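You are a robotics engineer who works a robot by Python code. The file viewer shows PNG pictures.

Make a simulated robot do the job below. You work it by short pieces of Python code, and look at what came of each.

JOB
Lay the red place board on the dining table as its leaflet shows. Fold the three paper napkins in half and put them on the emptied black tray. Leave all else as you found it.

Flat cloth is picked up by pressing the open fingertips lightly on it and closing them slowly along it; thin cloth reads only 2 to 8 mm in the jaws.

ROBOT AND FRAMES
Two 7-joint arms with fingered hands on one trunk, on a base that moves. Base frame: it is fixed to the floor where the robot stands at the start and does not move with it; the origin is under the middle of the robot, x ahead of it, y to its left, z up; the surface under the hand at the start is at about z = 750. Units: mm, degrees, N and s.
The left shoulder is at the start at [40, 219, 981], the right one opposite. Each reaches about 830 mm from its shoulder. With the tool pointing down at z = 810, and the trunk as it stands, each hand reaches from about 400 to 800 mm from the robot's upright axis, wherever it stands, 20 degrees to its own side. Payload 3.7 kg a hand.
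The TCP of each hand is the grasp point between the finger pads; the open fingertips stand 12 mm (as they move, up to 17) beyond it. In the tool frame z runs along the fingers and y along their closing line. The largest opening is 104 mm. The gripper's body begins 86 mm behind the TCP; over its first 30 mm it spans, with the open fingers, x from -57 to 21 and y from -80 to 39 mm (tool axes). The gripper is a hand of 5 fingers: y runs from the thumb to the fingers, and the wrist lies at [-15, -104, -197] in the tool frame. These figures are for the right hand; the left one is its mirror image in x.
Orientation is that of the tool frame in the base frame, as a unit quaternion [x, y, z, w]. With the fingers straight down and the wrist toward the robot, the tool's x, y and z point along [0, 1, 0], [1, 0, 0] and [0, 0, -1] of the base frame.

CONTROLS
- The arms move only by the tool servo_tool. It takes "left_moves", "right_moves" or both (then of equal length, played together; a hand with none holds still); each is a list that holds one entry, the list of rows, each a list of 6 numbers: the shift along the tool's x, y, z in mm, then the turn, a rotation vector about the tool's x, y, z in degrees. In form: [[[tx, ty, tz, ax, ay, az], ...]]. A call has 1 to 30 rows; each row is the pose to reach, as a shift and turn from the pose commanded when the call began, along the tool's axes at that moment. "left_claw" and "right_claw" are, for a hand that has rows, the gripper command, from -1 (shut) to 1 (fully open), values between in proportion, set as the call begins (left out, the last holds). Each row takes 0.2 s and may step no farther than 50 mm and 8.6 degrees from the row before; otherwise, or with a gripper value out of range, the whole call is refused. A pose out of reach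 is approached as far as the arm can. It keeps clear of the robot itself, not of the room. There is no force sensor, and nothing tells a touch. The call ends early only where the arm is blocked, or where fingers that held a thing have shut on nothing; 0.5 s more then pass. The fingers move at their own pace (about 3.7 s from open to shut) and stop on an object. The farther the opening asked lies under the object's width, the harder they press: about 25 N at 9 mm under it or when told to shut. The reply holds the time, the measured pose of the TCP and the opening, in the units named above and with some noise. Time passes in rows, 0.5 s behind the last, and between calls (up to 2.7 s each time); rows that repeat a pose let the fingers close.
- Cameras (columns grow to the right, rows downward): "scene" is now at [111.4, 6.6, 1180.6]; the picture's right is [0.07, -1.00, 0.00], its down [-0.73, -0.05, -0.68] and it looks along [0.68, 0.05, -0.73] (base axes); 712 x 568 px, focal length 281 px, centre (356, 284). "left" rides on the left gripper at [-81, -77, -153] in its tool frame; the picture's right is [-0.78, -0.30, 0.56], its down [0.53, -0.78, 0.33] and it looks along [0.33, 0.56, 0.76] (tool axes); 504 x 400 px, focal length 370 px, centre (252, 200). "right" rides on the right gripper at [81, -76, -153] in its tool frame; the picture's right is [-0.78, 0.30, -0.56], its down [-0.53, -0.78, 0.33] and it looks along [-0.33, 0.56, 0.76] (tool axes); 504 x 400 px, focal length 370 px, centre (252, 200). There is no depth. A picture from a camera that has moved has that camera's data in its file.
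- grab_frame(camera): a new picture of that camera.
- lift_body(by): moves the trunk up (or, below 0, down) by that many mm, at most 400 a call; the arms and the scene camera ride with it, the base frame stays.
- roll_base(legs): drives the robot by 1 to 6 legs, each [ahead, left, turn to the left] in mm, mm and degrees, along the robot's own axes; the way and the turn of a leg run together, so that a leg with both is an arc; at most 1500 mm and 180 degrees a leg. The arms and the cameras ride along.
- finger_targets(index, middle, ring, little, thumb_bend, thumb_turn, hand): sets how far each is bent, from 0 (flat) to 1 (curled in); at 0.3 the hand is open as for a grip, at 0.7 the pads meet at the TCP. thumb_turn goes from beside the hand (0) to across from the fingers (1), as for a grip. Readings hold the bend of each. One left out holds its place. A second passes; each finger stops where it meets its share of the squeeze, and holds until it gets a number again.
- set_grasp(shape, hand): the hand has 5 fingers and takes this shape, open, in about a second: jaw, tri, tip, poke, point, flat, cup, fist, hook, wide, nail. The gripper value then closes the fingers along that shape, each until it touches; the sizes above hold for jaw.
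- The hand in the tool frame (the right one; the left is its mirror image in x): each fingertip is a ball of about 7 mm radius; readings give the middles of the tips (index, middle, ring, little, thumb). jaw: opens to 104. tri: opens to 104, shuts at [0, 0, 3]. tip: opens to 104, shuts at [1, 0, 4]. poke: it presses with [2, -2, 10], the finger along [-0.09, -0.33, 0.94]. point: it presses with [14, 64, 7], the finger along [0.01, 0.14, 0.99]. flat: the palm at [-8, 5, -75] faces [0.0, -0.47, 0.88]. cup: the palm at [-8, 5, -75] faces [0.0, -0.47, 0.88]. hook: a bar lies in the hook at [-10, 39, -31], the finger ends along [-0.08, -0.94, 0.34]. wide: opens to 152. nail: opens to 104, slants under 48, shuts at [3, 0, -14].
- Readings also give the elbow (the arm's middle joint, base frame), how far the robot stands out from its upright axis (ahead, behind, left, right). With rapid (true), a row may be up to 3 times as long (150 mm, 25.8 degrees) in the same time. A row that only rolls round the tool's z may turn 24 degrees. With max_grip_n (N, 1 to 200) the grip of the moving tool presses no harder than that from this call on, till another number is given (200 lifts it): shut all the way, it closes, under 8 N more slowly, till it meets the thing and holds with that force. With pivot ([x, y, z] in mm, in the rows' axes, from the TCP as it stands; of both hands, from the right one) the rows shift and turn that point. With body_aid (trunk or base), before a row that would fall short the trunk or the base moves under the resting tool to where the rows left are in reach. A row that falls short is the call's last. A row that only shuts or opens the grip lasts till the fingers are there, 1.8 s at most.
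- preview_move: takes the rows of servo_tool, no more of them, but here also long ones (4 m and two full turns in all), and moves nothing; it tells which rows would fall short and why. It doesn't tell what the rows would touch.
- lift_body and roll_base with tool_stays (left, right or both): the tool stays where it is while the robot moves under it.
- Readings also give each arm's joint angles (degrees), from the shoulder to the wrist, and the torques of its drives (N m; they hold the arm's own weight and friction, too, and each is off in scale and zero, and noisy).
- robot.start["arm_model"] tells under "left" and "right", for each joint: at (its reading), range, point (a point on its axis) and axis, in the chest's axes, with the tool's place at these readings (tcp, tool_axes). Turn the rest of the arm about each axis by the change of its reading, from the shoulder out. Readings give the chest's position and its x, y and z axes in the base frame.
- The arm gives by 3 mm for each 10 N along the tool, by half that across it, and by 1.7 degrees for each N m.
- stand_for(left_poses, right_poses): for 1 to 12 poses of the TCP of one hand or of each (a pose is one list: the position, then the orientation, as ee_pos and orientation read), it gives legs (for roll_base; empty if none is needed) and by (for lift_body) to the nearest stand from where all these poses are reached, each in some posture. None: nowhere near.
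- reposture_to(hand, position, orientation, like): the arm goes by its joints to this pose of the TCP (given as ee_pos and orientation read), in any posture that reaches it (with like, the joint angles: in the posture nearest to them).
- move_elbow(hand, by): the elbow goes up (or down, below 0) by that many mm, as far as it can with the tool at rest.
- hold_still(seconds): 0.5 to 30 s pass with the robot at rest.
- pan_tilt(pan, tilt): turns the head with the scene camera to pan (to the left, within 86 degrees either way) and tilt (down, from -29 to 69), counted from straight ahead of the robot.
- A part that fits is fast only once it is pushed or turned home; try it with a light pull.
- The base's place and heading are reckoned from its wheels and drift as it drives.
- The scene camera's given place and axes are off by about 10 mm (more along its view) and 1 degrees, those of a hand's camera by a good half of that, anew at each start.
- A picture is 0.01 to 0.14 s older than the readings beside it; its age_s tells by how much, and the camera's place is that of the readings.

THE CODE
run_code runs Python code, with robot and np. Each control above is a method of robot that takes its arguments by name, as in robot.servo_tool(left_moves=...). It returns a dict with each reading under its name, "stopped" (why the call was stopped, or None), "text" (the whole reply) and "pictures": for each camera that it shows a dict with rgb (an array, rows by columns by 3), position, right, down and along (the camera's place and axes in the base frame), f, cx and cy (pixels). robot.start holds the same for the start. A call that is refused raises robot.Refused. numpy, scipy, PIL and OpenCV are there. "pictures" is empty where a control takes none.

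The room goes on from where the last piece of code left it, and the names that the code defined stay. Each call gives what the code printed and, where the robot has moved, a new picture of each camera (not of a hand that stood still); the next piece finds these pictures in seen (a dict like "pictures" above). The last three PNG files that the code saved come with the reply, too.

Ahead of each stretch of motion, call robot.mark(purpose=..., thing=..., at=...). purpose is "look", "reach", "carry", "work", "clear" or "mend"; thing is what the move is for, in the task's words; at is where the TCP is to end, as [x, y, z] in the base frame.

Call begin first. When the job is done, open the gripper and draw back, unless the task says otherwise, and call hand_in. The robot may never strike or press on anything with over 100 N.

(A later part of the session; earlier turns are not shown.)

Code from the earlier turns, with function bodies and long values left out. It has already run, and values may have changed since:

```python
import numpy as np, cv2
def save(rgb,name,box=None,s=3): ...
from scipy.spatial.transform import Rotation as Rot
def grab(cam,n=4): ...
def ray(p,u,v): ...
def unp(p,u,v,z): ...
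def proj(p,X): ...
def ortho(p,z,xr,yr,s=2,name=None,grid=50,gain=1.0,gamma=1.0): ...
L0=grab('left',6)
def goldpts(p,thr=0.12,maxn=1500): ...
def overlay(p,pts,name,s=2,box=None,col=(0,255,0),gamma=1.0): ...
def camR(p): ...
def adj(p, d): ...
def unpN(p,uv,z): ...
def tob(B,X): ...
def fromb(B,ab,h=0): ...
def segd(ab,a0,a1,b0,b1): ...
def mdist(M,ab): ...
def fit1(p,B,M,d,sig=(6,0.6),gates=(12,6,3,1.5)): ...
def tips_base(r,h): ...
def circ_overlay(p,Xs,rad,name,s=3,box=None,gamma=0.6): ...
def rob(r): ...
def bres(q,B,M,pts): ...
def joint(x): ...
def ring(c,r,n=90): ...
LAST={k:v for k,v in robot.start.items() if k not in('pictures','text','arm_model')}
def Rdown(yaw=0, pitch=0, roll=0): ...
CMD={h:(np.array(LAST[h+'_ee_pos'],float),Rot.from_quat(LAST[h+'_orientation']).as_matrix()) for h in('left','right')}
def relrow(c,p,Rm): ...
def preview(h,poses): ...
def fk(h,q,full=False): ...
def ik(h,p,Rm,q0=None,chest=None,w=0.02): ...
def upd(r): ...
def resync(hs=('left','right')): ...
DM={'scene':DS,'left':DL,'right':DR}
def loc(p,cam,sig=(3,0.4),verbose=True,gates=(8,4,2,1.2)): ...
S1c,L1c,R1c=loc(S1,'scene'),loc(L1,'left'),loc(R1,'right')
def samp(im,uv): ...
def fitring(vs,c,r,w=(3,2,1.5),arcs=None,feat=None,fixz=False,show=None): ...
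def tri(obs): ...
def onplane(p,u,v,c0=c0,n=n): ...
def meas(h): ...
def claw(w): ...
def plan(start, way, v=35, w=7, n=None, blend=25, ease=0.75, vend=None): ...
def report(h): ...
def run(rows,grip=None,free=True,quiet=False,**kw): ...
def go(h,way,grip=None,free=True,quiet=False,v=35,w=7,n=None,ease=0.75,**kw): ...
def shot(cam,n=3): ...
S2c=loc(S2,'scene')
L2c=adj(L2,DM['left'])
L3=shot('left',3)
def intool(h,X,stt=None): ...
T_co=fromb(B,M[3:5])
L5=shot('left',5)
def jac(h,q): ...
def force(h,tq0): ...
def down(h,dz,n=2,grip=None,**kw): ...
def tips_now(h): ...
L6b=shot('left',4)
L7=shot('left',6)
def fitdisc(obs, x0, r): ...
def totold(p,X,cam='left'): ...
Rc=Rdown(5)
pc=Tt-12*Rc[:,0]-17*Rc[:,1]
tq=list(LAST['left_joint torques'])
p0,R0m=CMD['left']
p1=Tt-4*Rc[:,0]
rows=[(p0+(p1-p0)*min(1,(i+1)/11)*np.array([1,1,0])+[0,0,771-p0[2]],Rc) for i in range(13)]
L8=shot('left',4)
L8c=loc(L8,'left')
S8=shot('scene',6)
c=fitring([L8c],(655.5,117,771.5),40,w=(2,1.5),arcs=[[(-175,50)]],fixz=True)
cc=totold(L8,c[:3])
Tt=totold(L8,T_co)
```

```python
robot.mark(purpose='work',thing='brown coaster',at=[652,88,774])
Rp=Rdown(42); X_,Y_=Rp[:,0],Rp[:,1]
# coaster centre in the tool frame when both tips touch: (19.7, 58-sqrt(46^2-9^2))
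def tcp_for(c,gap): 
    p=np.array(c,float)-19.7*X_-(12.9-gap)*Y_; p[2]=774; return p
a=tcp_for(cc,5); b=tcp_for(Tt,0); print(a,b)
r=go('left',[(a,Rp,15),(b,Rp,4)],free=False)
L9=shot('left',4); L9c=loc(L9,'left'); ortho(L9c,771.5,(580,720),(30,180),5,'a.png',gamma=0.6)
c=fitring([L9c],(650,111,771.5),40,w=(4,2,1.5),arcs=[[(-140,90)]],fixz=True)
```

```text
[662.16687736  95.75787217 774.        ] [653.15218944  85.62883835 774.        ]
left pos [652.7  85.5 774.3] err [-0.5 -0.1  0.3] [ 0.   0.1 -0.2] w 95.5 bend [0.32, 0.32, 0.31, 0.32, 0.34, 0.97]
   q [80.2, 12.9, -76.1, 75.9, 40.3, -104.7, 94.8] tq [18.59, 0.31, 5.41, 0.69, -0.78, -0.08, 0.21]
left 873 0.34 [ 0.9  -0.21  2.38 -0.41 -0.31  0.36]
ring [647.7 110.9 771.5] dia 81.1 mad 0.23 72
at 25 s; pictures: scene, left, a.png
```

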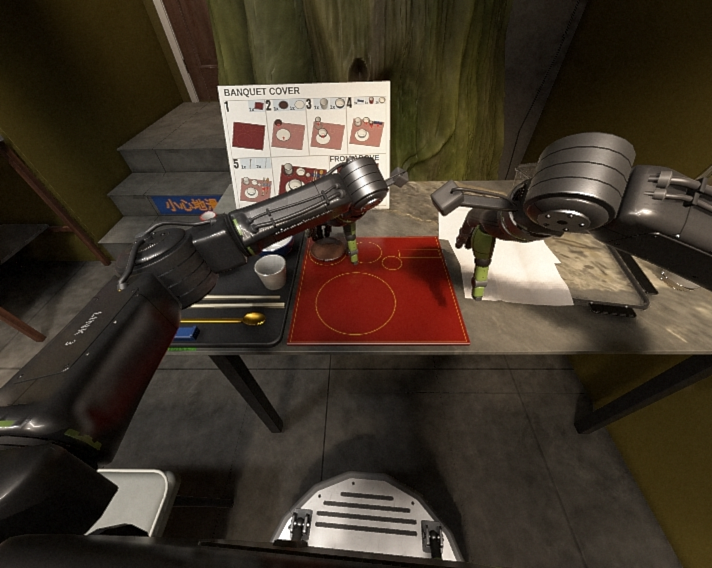

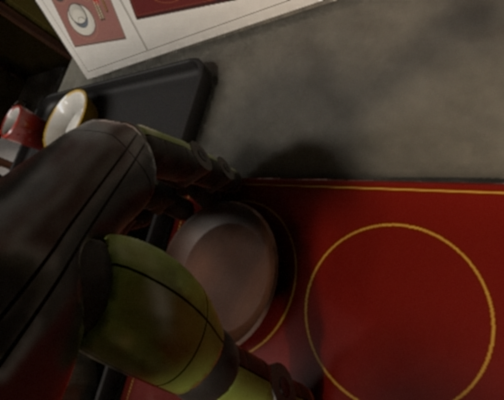

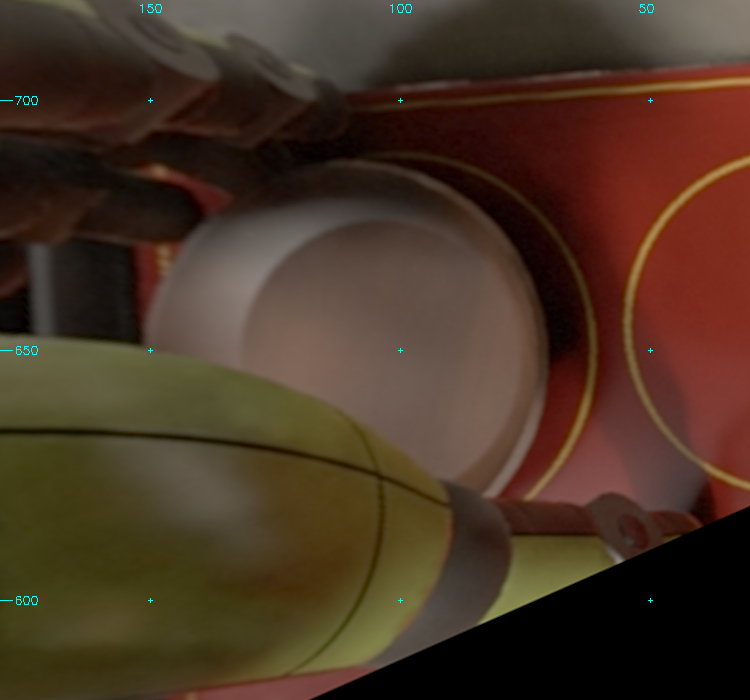

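```python
def toolpt(p,u,v,xpl,h='left'):
    q=adj(p,DM[h]); o,d=ray(q,u,v); s=p['st']; Rm=Rot.from_quat(s[h+'_orientation']).as_matrix(); o=Rm.T@(o-np.array(s[h+'_ee_pos'])); d=Rm.T@d
    return (o+d*(xpl-o[0])/d[0]).round(1)
print('open104 PIP',toolpt(L0,100+403/4,120+150/4,-14),'DIP',toolpt(L0,100+490/4,120+180/4,-13),'thIP',toolpt(L0,100+728/4,120+1060/4,-7))
print('w88 PIP',toolpt(L3,201,155,-14),'DIP',toolpt(L3,227.7,168.3,-13),'thIP',toolpt(L3,282.7,382.7,-7))
print('w62 PIP',toolpt(L6b,100+405/4,130+95/4,-14),'DIP',toolpt(L6b,100+522/4,130+192/4,-13),'thIP',toolpt(L6b,100+700/4,130+920/4,-7))
print('w35 PIP',toolpt(L7,100+540/5,150+95/5,-14),'DIP',toolpt(L7,100+700/5,150+265/5,-13),'thIP',toolpt(L7,100+855/5,150+895/5,-11))
print('shut DIP',toolpt(L5,160+443/5,200+105/5,-13),'thIP',toolpt(L5,160+492/5,200+503/5,-7))
S9=shot('scene',6);S9c=loc(S9,'scene')
for p in (L7,L8,L9): print(p['d'].round(2))
dish=fitring([S2c,L1c,L2c,L9c],(741,351,774),35,w=(3,2,1.5),feat=(1,0.5,0),arcs=[None,[(110,200)],[(130,330)],[(-100,90)]])
redc=fitring([S2c,S1c,L9c],(722,405,800),19,w=(6,4,2),feat=(0,1,1),arcs=[None,None,[(-100,100)]])
pts=np.concatenate([ring(o[:3],o[3],50) for o in(dish,redc)])
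overlay(L9c,proj(L9c,pts),'a.png',7,(0,60,140,200),gamma=0.6)
overlay(S2c,proj(S2c,pts),'b.png',10,(175,195,275,285),gamma=0.6)
```

```text
open104 PIP [-14.   48.9 -34.1] DIP [-13.   56.7 -12.8] thIP [ -7.  -52.4 -13.9]
w88 PIP [-14.   51.6 -33.3] DIP [-13.   57.3  -8.4] thIP [ -7.  -50.9 -13.4]
w62 PIP [-14.   52.3 -32.8] DIP [-13.   49.4  -9.1] thIP [ -7.  -42.9 -13.4]
w35 PIP [-14.   43.3 -30.6] DIP [-13.   32.8  -8. ] thIP [-11.  -32.7 -15.5]
shut DIP [-13.   22.8  -6. ] thIP [ -7.  -17.4 -10.9]
scene 547 0.24 [ 0.71 -1.17  0.06 -0.12 -0.1   0.19]
[-1.69 -2.91  8.33 -0.3   0.73  0.11]
[-1.12 -3.25  7.99 -0.46  0.51  0.13]
[ 1.52 -2.53  8.41 -0.22 -0.07  0.22]
ring [740.1 351.3 773.9] dia 68.3 mad 0.6 191
ring [725.5 415.8 797.5] dia 38.2 mad 0.71 155
at 25 s; pictures: a.png, b.png
```

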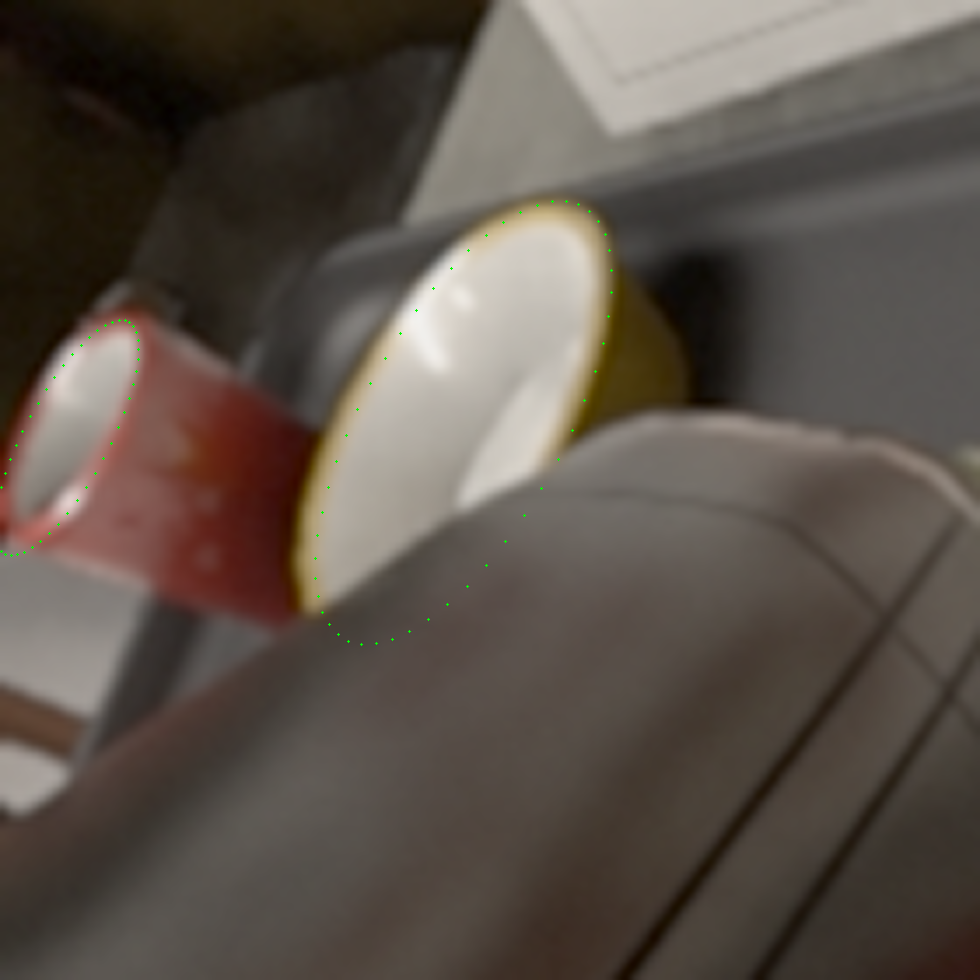

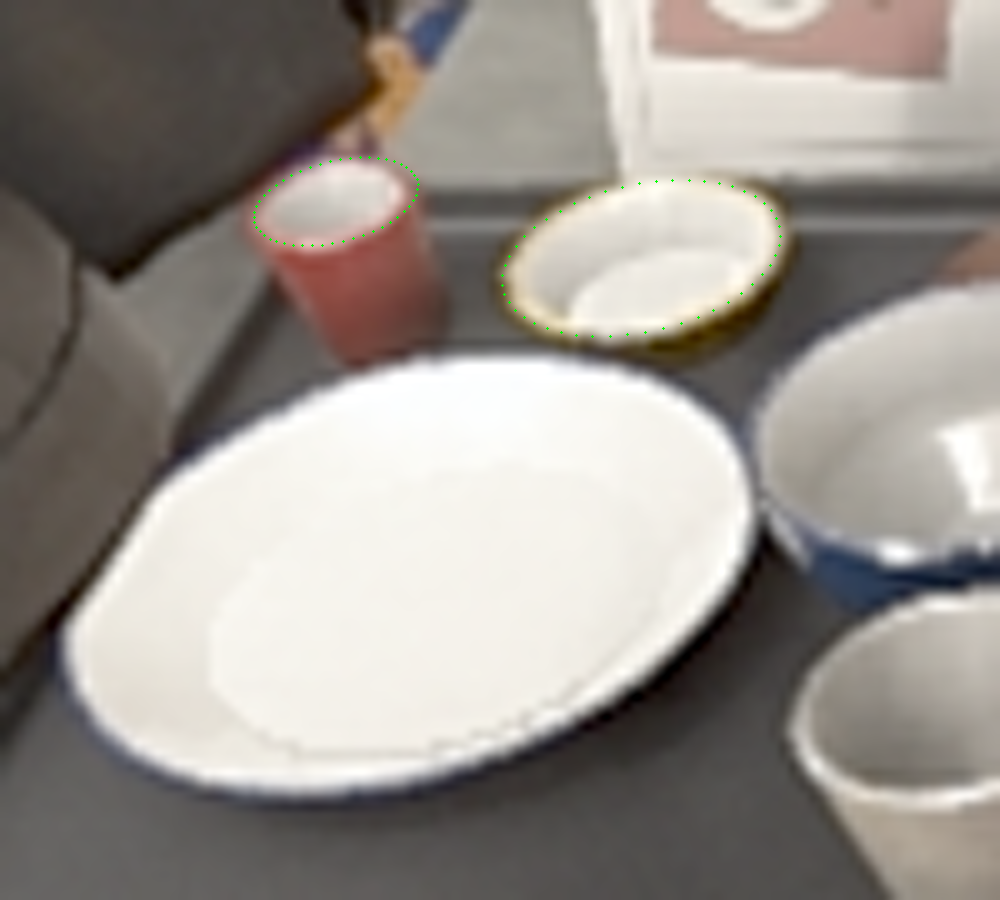

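```python
DM['left']=np.array([0,-2.6,7.2,-0.1,0.3,0.0])
seqs={'hover':[((545,361,830),Rdown(0,22))],'pick':[((552,361,768),Rdown(0,22))],'lift':[((565,361,805),Rdown(0,55))],'hi':[((565,361,870),Rdown(-10,62))],'hi2':[((455,74,870),Rdown(-35,62))],'place':[((455,74,778),Rdown(-35,50))],'place45':[((463,83,778),Rdown(-45,50))]}
acc=[]
for k,s in seqs.items():
    print(k,ik('left',*s[0],q0=[70,50,-60,110,60,-60,30]),preview('left',s).split('\n')[0])
print(preview('left',[((655,88,850),Rdown(35))]+[s[0] for s in seqs.values()]))
```

```text
hover (array([ 63.,  88., -64., 124.,  44., -46.,  55.]), 0.0) every row is in reach
pick (array([ 54.,  85., -67., 121.,  29., -41.,  65.]), 0.0) every row is in reach
lift (array([ -8.,  32.,  16., 122.,  25., -25.,  11.]), 0.0) every row is in reach
hi (array([-11.,  47.,  18., 120.,  47., -14.,   5.]), 0.0) every row is in reach
hi2 (array([ -2.,  33., -17., 142.,  19., -24.,  15.]), 18.9) left hand would fall short: row 1 (row 1: joint 4 at its end (1 is at the shoulder); short by 52.0 mm and 22.0 degrees; the last pose is in reach with the trunk moved by 50.0 mm; with body_aid the robot looks for a place from which the rows are in reach)
place (array([ -5.,  38., -24., 140.,   8., -29.,  24.]), 0.0) every row is in reach
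place45 (array([  3.,  52., -27., 134.,  27., -16.,  19.]), 0.0) every row is in reach
left hand would fall short: row 6 (row 6: joint 4 at its end (1 is at the shoulder); short by 62.0 mm and 5.0 degrees; another posture of the arm reaches the last pose; with body_aid the robot looks for a place from which the rows are in reach)
left fingertips at the last pose, as now bent (base frame): [[486.0, 51.0, 820.0], [499.0, 63.0, 819.0], [509.0, 76.0, 823.0], [509.0, 98.0, 833.0], [438.0, 108.0, 732.0]]
at 25 s; pictures: scene
```

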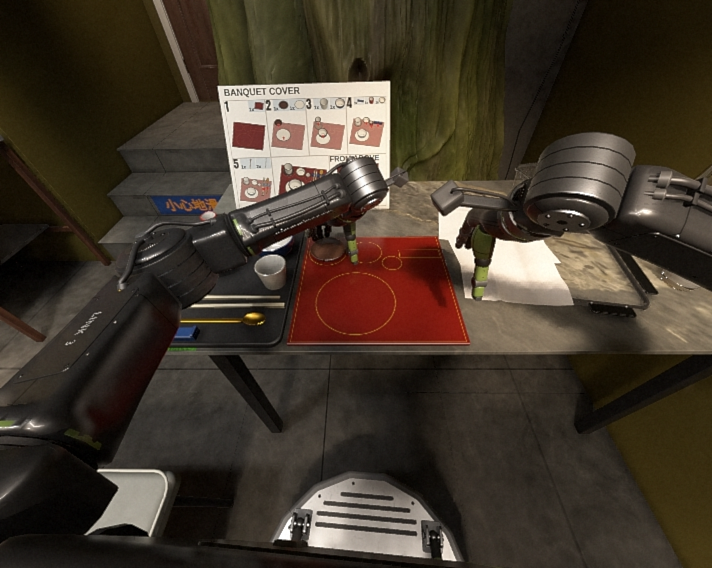

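```python
p0,R0m=CMD['left']
robot.mark(purpose='clear',thing='brown coaster',at=[640,100,845])
r=go('left',[(p0+3*R0m[:,1]+[0,0,20],R0m,15),((640,105,845),Rdown(32),30)],quiet=True)
robot.mark(purpose='reach',thing='plate',at=[552,361,768])
r=robot.set_grasp(shape='tri',hand='left'); upd(r); print(LAST['left_fingertips'],LAST['left_bend'])
r=go('left',[((570,290,848),Rdown(8,15)),((545,360,815),Rdown(0,22),28)],grip=claw(44),max_grip_n=200)
print(LAST['left_fingertips'])
L10=shot('left',4); S10=shot('scene',6)
```

```text
[[-8.5, 57.0, 3.1], [9.3, 59.1, 4.0], [25.0, -8.2, -50.5], [36.7, -10.6, -55.5], [-0.2, -60.6, 2.3]] [0.31, 0.3, 0.92, 0.93, 0.31, 0.97]
left pos [546.1 360.  815. ] err [1.1 0.  0. ] [-0.2 -0.1 -0. ] w 43.3 bend [0.53, 0.54, 0.95, 0.96, 0.53, 1.0]
   q [66.3, 87.3, -69.9, 124.5, 40.1, -45.1, 58.4] tq [8.23, 4.86, 6.45, 0.24, -0.75, 0.49, 0.24]
[[-8.5, 27.7, 3.8], [8.5, 29.5, 4.3], [24.0, -7.0, -54.7], [37.4, -7.9, -62.2], [-0.3, -30.3, 2.8]]
at 30 s; pictures: scene, left
```

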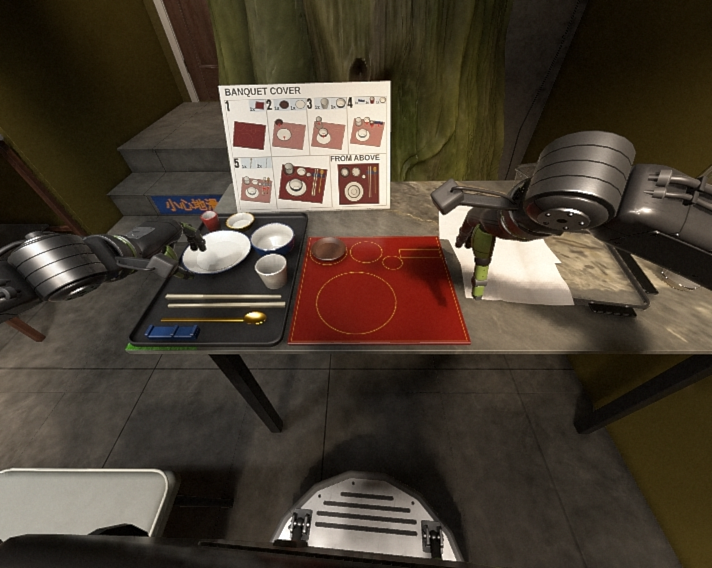

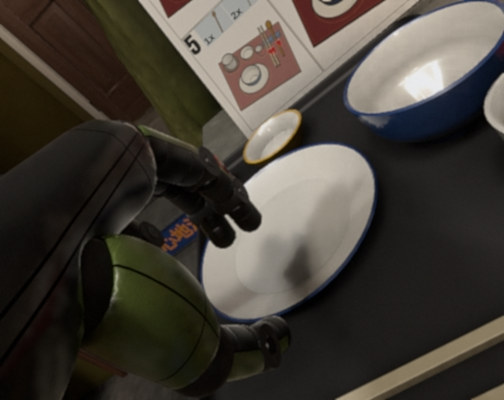

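```python
S10c=loc(S10,'scene'); L10c=adj(L10,DM['left'])
plate=fitring([S10c,S2c,L10c,L1c],(623,361,773),74,w=(3,2,1.5),feat=(1,1,0),arcs=[[(-170,60)],[(-200,60)],[(-250,20)],[(235,360)]])
pl2=fitring([L10c],(623,361,plate[2]),74,w=(3,2,1.5),feat=(1,1,0),arcs=[[(-250,20)]],fixz=True)
well=fitring([S10c,S2c,L10c],(623,361,760),49,w=(3,2,1.5),arcs=[[(-170,60)],[(-200,60)],[(-160,20)]])
b2=fitring([L10c],(641,232,805.2),47,w=(3,2,1.5),feat=(1,1,0),arcs=[[(-20,180)]],fixz=True)
d2=fitring([L10c],(740,351,774),35,w=(4,2,1.5),feat=(1,0.5,0),fixz=True)
cs=fitring([S10c],(648,111,771.5),40,w=(3,2,1.5),fixz=True)
overlay(L10c,proj(L10c,np.r_[ring(plate[:3],plate[3],50),ring(well[:3],well[3],40)]),'a.png',4,(170,110,410,390),gamma=0.6)
save(255*(L10['rgb']/255)**0.5,'b.png',(190,230,390,390),6)
```

```text
scene 594 0.26 [-0.07 -1.05 -0.32 -0.11 -0.02  0.04]
ring [623.2 362.1 773.1] dia 148.2 mad 0.43 197
ring [624.7 361.7 773.1] dia 146.1 mad 0.2 71
ring [629.9 363.8 755.3] dia 102.7 mad 0.32 115
ring [644.3 228.8 805.2] dia 97.1 mad 0.38 65
ring [740.7 350.7 774. ] dia 69.4 mad 0.31 82
ring [647.9 109.3 771.5] dia 81.2 mad 0.53 72
at 30 s; pictures: a.png, b.png
```

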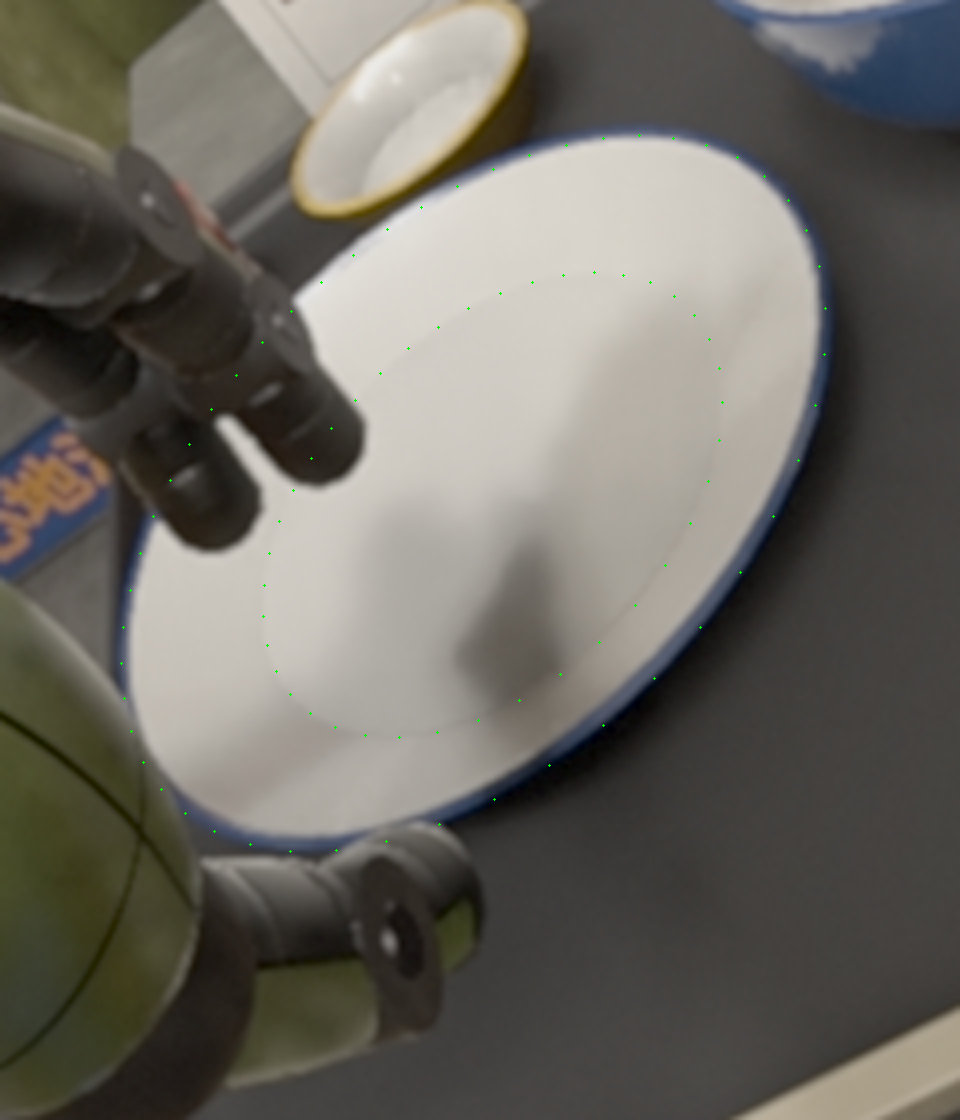

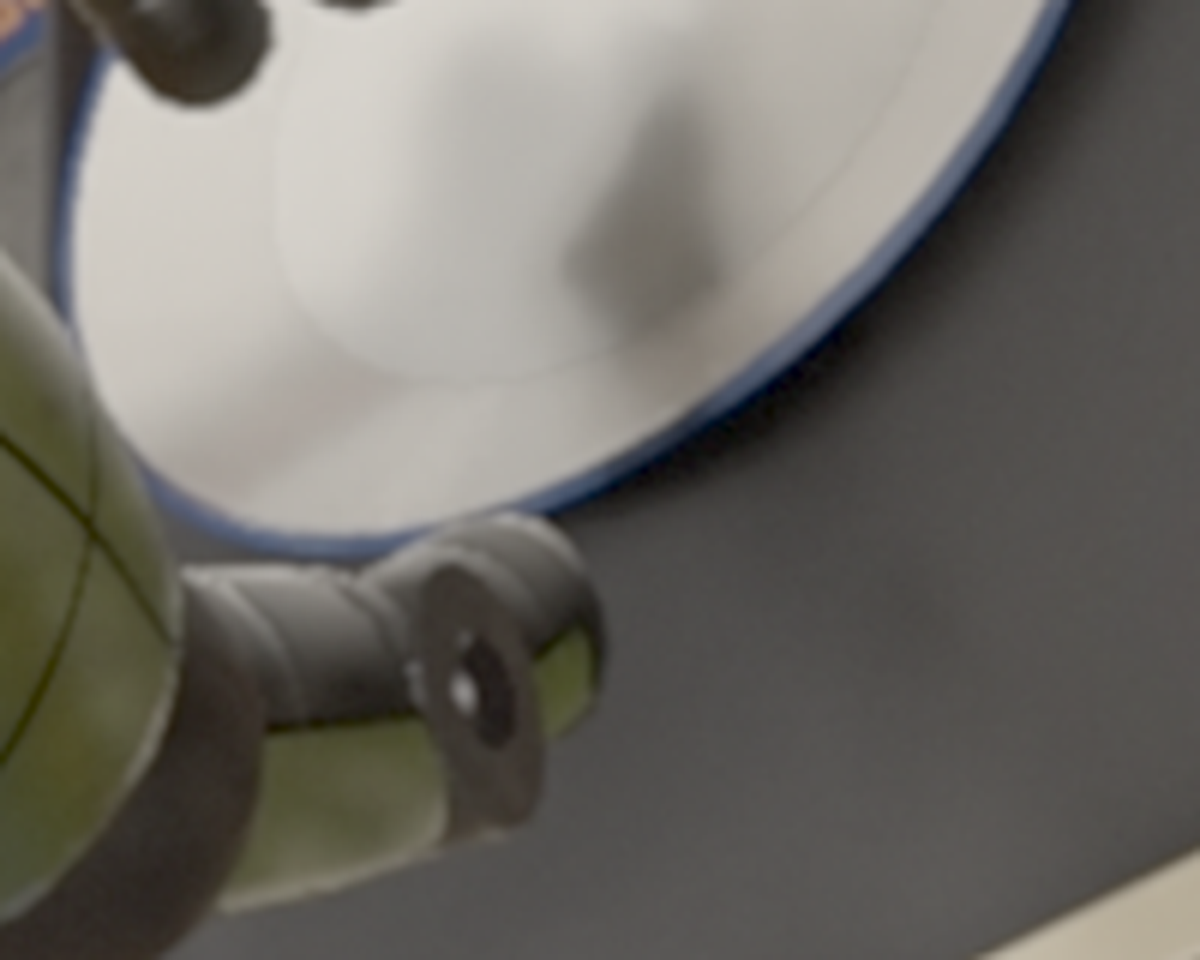

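```python
def at(pt,Rm,off): return np.asarray(pt,float)-Rm@np.asarray(off,float)
R25=Rdown(0,25); th=(0,-18.3,3.0); yP=361.7
way=[(at((537,yP,778),R25,th),R25,10),(at((541,yP,764),R25,th),R25,6),(at((550,yP,763.3),R25,th),R25,4)]
tq=list(LAST['left_joint torques'])
r=go('left',way,grip=claw(22),free=False); print(force('left',tq),LAST['left_fingertips'],tips_base(LAST,'left')[[0,1,4]].round(1))
L11=shot('left',3); L11c=adj(L11,DM['left'])
pl3=fitring([L11c],(624.7,361.7,773.1),73,w=(3,2,1.5),feat=(1,1,0),arcs=[[(-170,20)]],fixz=True)
circ_overlay(L11c,tips_base(LAST,'left'),7,'a.png',5,(150,150,370,370),gamma=0.5)
```

```text
left pos [565.3 361.4 774.3] err [-0.  -0.3  0.5] [-0.1  0.3 -0. ] w 22.2 bend [0.61, 0.61, 0.95, 0.96, 0.62, 1.0]
   q [60.6, 84.0, -73.0, 120.4, 25.1, -39.4, 68.4] tq [9.06, 5.04, 6.35, 0.03, -0.66, 0.34, 0.18]
[ 1.07955086 -0.53687352 -0.13536702] [[-8.7, 17.5, 2.9], [8.8, 18.4, 4.3], [24.0, -7.0, -54.7], [35.6, -8.2, -61.9], [-0.1, -18.6, 3.6]] [[582.4 352.7 779. ]
 [583.8 370.2 778.1]
 [549.9 361.3 763.2]]
ring [624.1 362.5 773.1] dia 148.5 mad 0.38 54
at 33 s; pictures: scene, left, a.png
```

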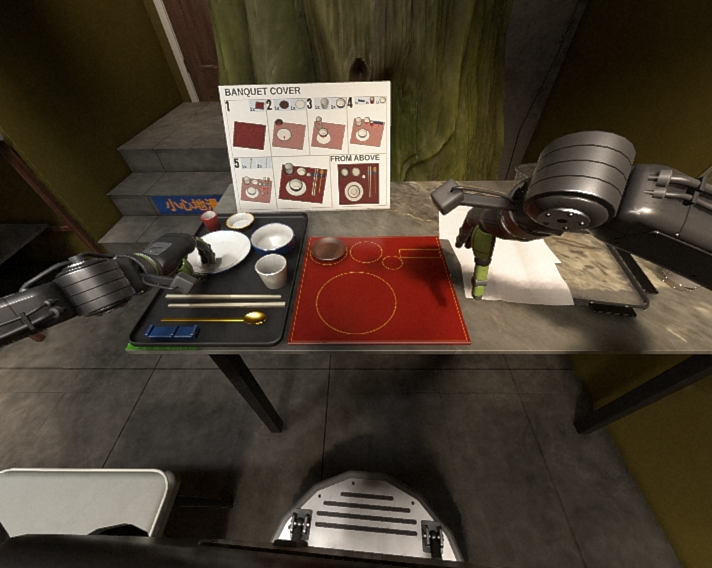

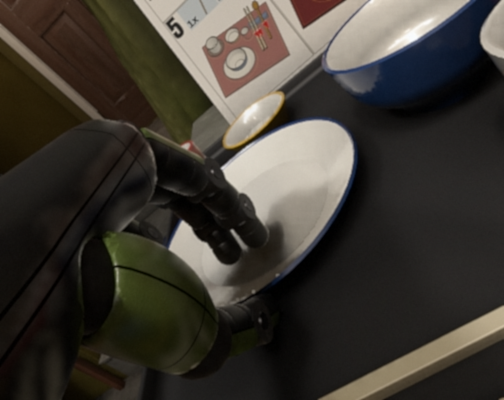

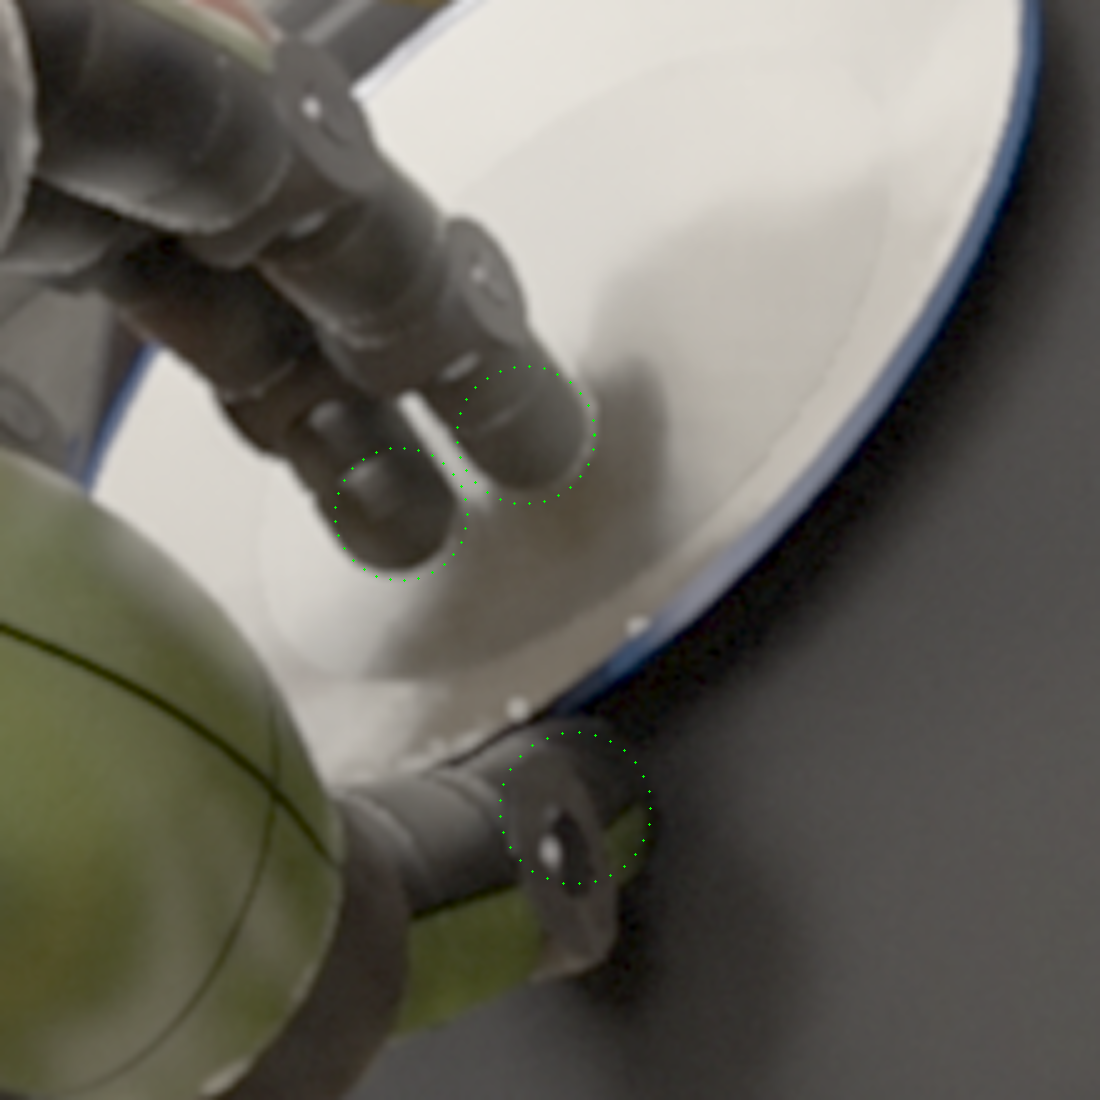

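```python
tq=list(LAST['left_joint torques'])
r=run({'left':[(at((551,yP,762.0),R25,th),R25),(at((554,yP,761.8),R25,th),R25)]},free=False); print(force('left',tq),tips_base(LAST,'left')[[0,1,4]].round(1))
L12=shot('left',3); L12c=adj(L12,DM['left'])
pl4=fitring([L12c],(624.7,361.7,773.1),74,w=(3,2,1.5),feat=(1,1,0),arcs=[[(-170,20)]],fixz=True)
circ_overlay(L12c,tips_base(LAST,'left'),7,'a.png',5,(150,150,370,370),gamma=0.5)
```

```text
left pos [568.9 361.2 773.7] err [-0.4 -0.5  1.4] [-0.1  0.1 -0. ] w 22.6 bend [0.61, 0.61, 0.95, 0.96, 0.61, 1.0]
   q [60.6, 83.3, -72.9, 119.6, 25.3, -39.3, 67.9] tq [8.18, 5.11, 5.22, -0.47, -0.5, 0.24, 0.07]
[-1.30547081 -0.02412475  2.75876012] [[586.  352.5 778.5]
 [587.4 370.  777.5]
 [553.5 361.1 762.6]]
ring [627.  363.4 773.1] dia 149.7 mad 0.31 53
at 34 s; pictures: scene, left, a.png
```

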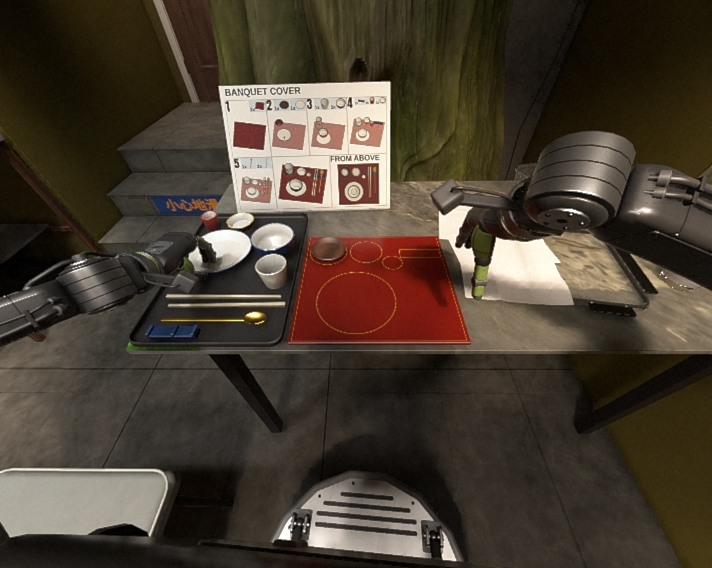

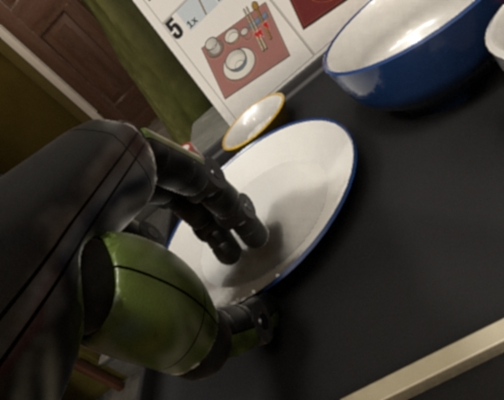

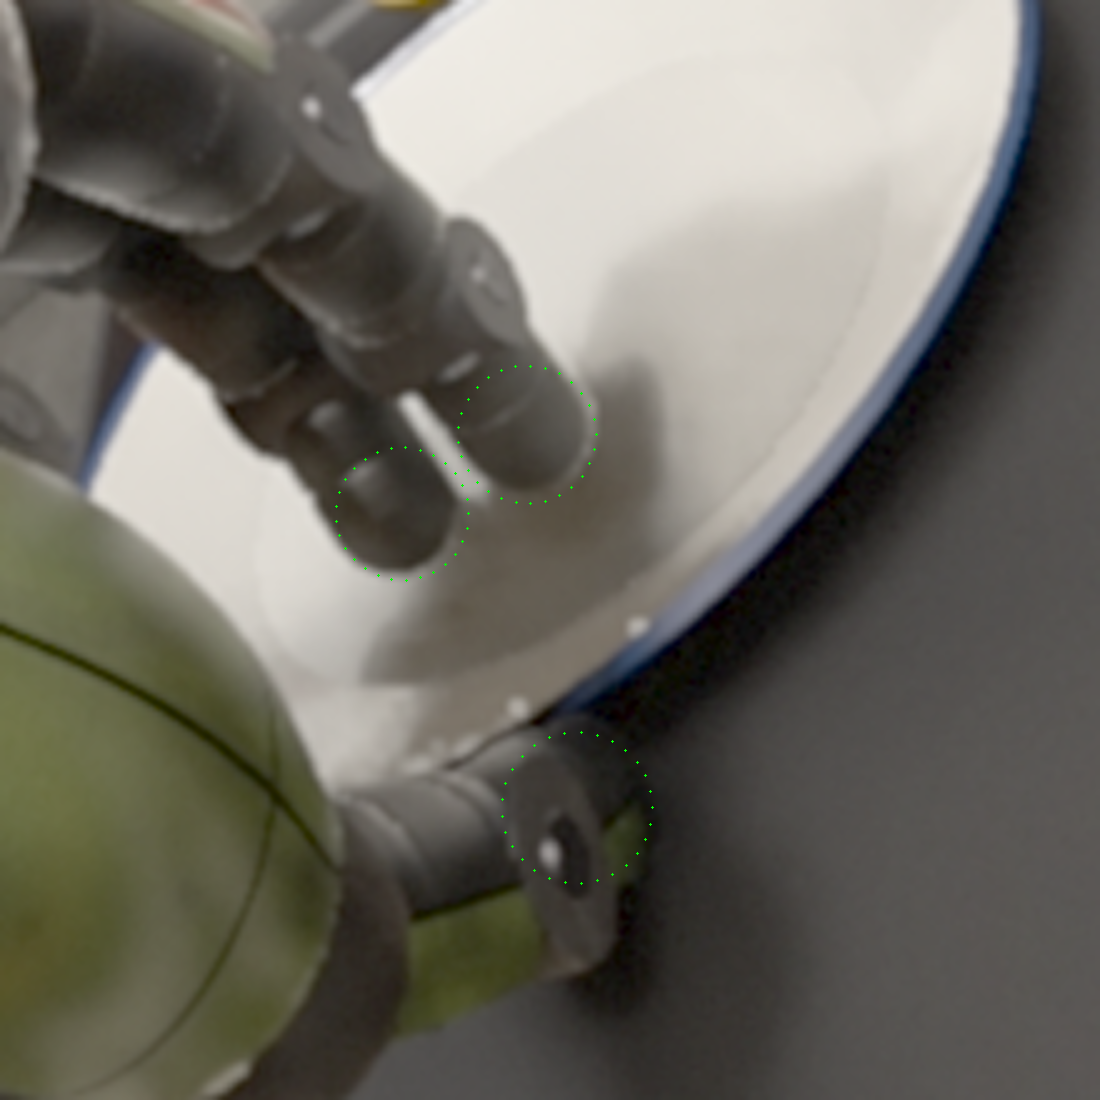

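```python
rows=[]
for i,(yy,pt) in enumerate([(-16.5,26),(-14,27),(-11.5,28),(-10.3,29),(-10,30),(-10,30)]):
    Rm=Rdown(0,pt); rows.append((at((553.5,yP,762.6),Rm,(0,yy,3.2)),Rm))
tq=list(LAST['left_joint torques'])
r=run({'left':rows},{'left':-1},free=False); print(force('left',tq),LAST['left_fingertips'],tips_base(LAST,'left')[[0,1,4]].round(1))
L13=shot('left',3); L13c=adj(L13,DM['left'])
circ_overlay(L13c,tips_base(LAST,'left'),7,'a.png',5,(150,150,370,370),gamma=0.5)
```

```text
left pos [561.3 360.6 772.6] err [ 0.7 -1.1  2.2] [-0.1 -0.3 -0.1] w 5.1 bend [0.7, 0.7, 0.97, 0.98, 0.65, 1.0]
   q [56.2, 85.7, -73.4, 122.4, 9.0, -37.0, 81.6] tq [5.9, 6.58, 4.35, 0.56, -0.23, 0.17, 0.16]
[ 7.05686394 -0.39307373 -1.17993064] [[-8.8, 5.2, 4.3], [9.7, 5.7, 3.9], [25.9, -7.2, -59.0], [35.5, -7.8, -65.2], [-0.3, -12.8, 2.1]] [[567.9 351.8 771.5]
 [568.2 370.3 772.1]
 [551.3 360.3 764.3]]
at 35 s; pictures: scene, left, a.png
```

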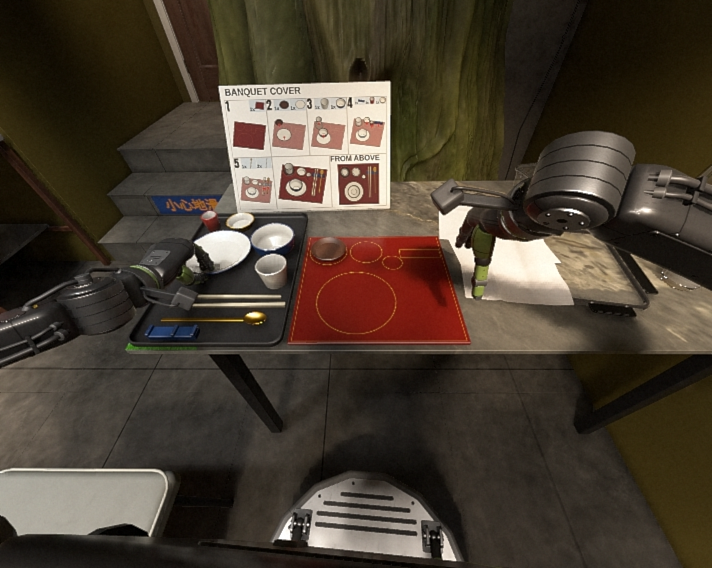

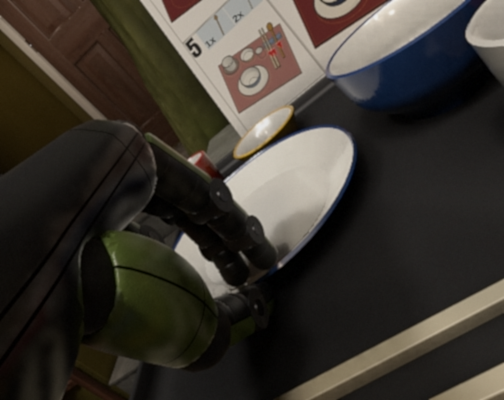

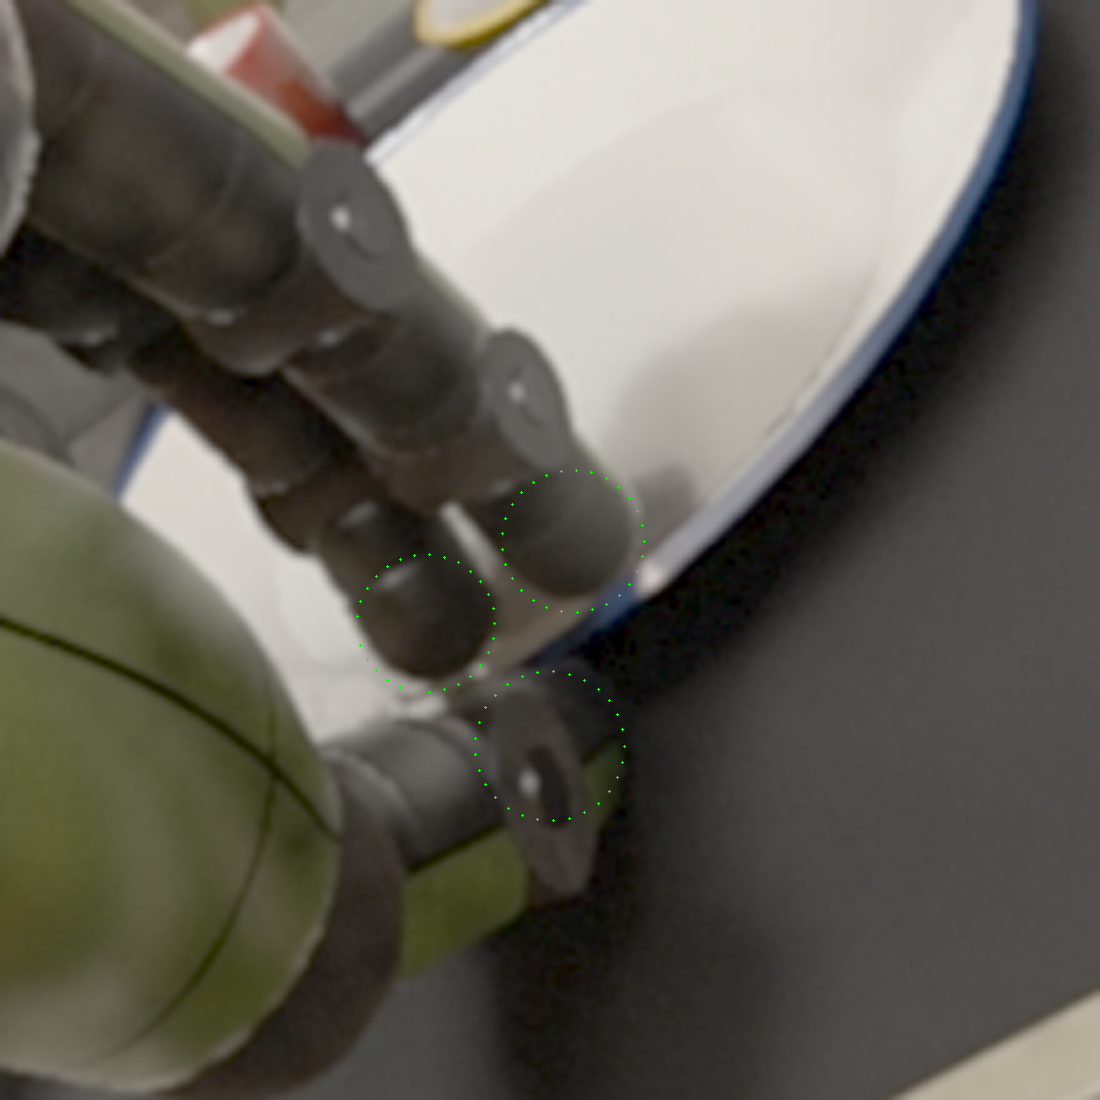

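```python
robot.mark(purpose='carry',thing='plate',at=[463,83,778])
pm=(0,-3.7,3.0); way=[]
for tau,pt,ex in [(4,35,1),(8,41,2),(12,47,3),(16,52,3)]:
    t=np.radians(tau); P_=np.array([676-116.3*np.cos(t)+12.2*np.sin(t)+ex,361,755.8+116.3*np.sin(t)+12.2*np.cos(t)]); Rm=Rdown(0,pt); way.append((at(P_,Rm,pm),Rm,7))
Rm=Rdown(0,55); way.append((at((569,361,818),Rm,pm),Rm,9))
rows=plan(CMD['left'],way,w=4); print(len(rows),preview('left',rows).split('\n')[0])
r=run({'left':rows},free=False); print(LAST['left_fingertips'],LAST['left_elbow'])
L14=shot('left',3); S14=shot('scene',4); L14c=adj(L14,DM['left'])
circ_overlay(L14c,tips_base(LAST,'left'),7,'a.png',5,(150,150,370,370),gamma=0.5)
```

```text
10 every row is in reach
left pos [569.  360.7 822.6] err [ 0.3 -0.3 -0.2] [ 0.2  0.2 -0.2] w 0.0 bend [0.7, 0.7, 1.0, 1.0, 0.66, 1.0]
   q [47.2, 87.0, -73.7, 123.9, -42.5, -44.8, 121.8] tq [9.61, 8.51, 7.19, 1.17, -0.97, -0.8, 0.18]
[[-10.8, 3.2, 3.6], [7.9, 2.7, 4.8], [25.3, -5.0, -65.2], [36.8, -5.6, -69.7], [-2.0, -8.9, 0.5]] [126.0, 535.0, 960.0]
at 38 s; pictures: scene, left, a.png
```

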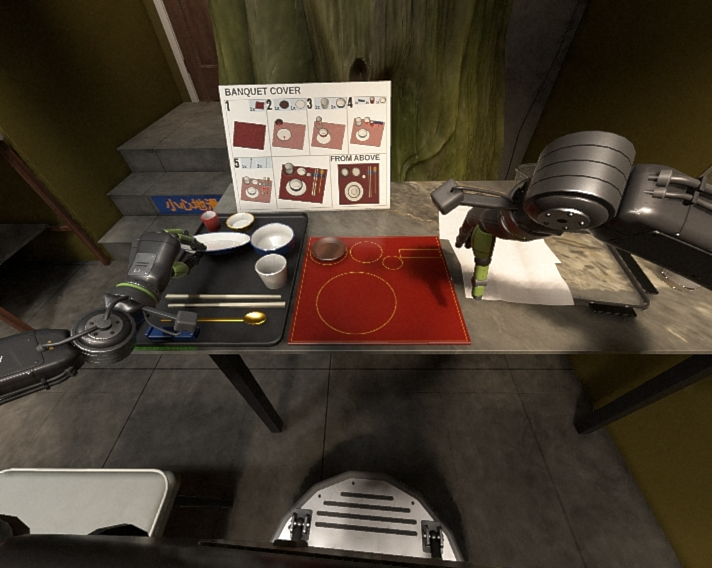

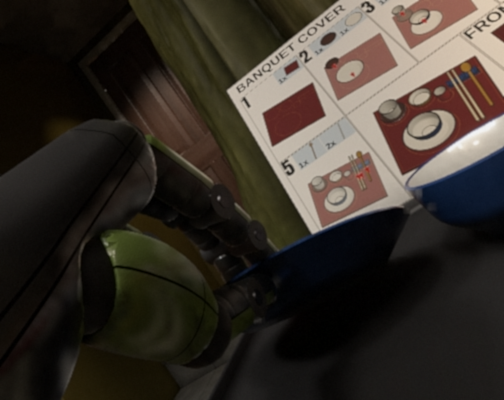

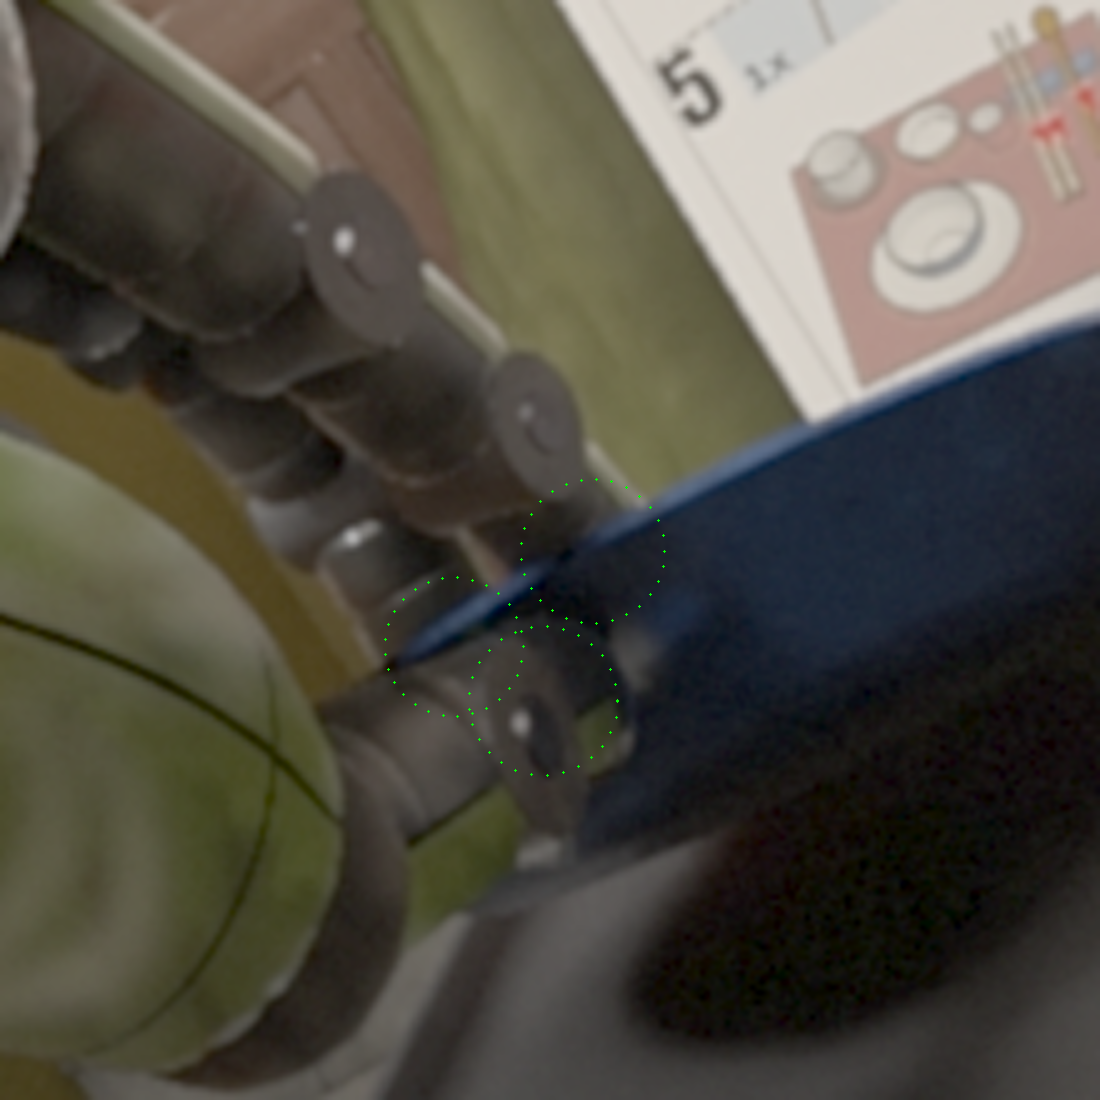

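```python
S14c=loc(S14,'scene')
save(255*(S14['rgb']/255)**0.7,'a.png',(170,205,280,285),10)
save(255*(L14['rgb']/255)**0.45,'b.png',(210,170,450,380),5)
```

```text
scene 598 0.25 [ 0.05 -1.   -0.23 -0.11 -0.03  0.06]
at 38 s; pictures: a.png, b.png
```

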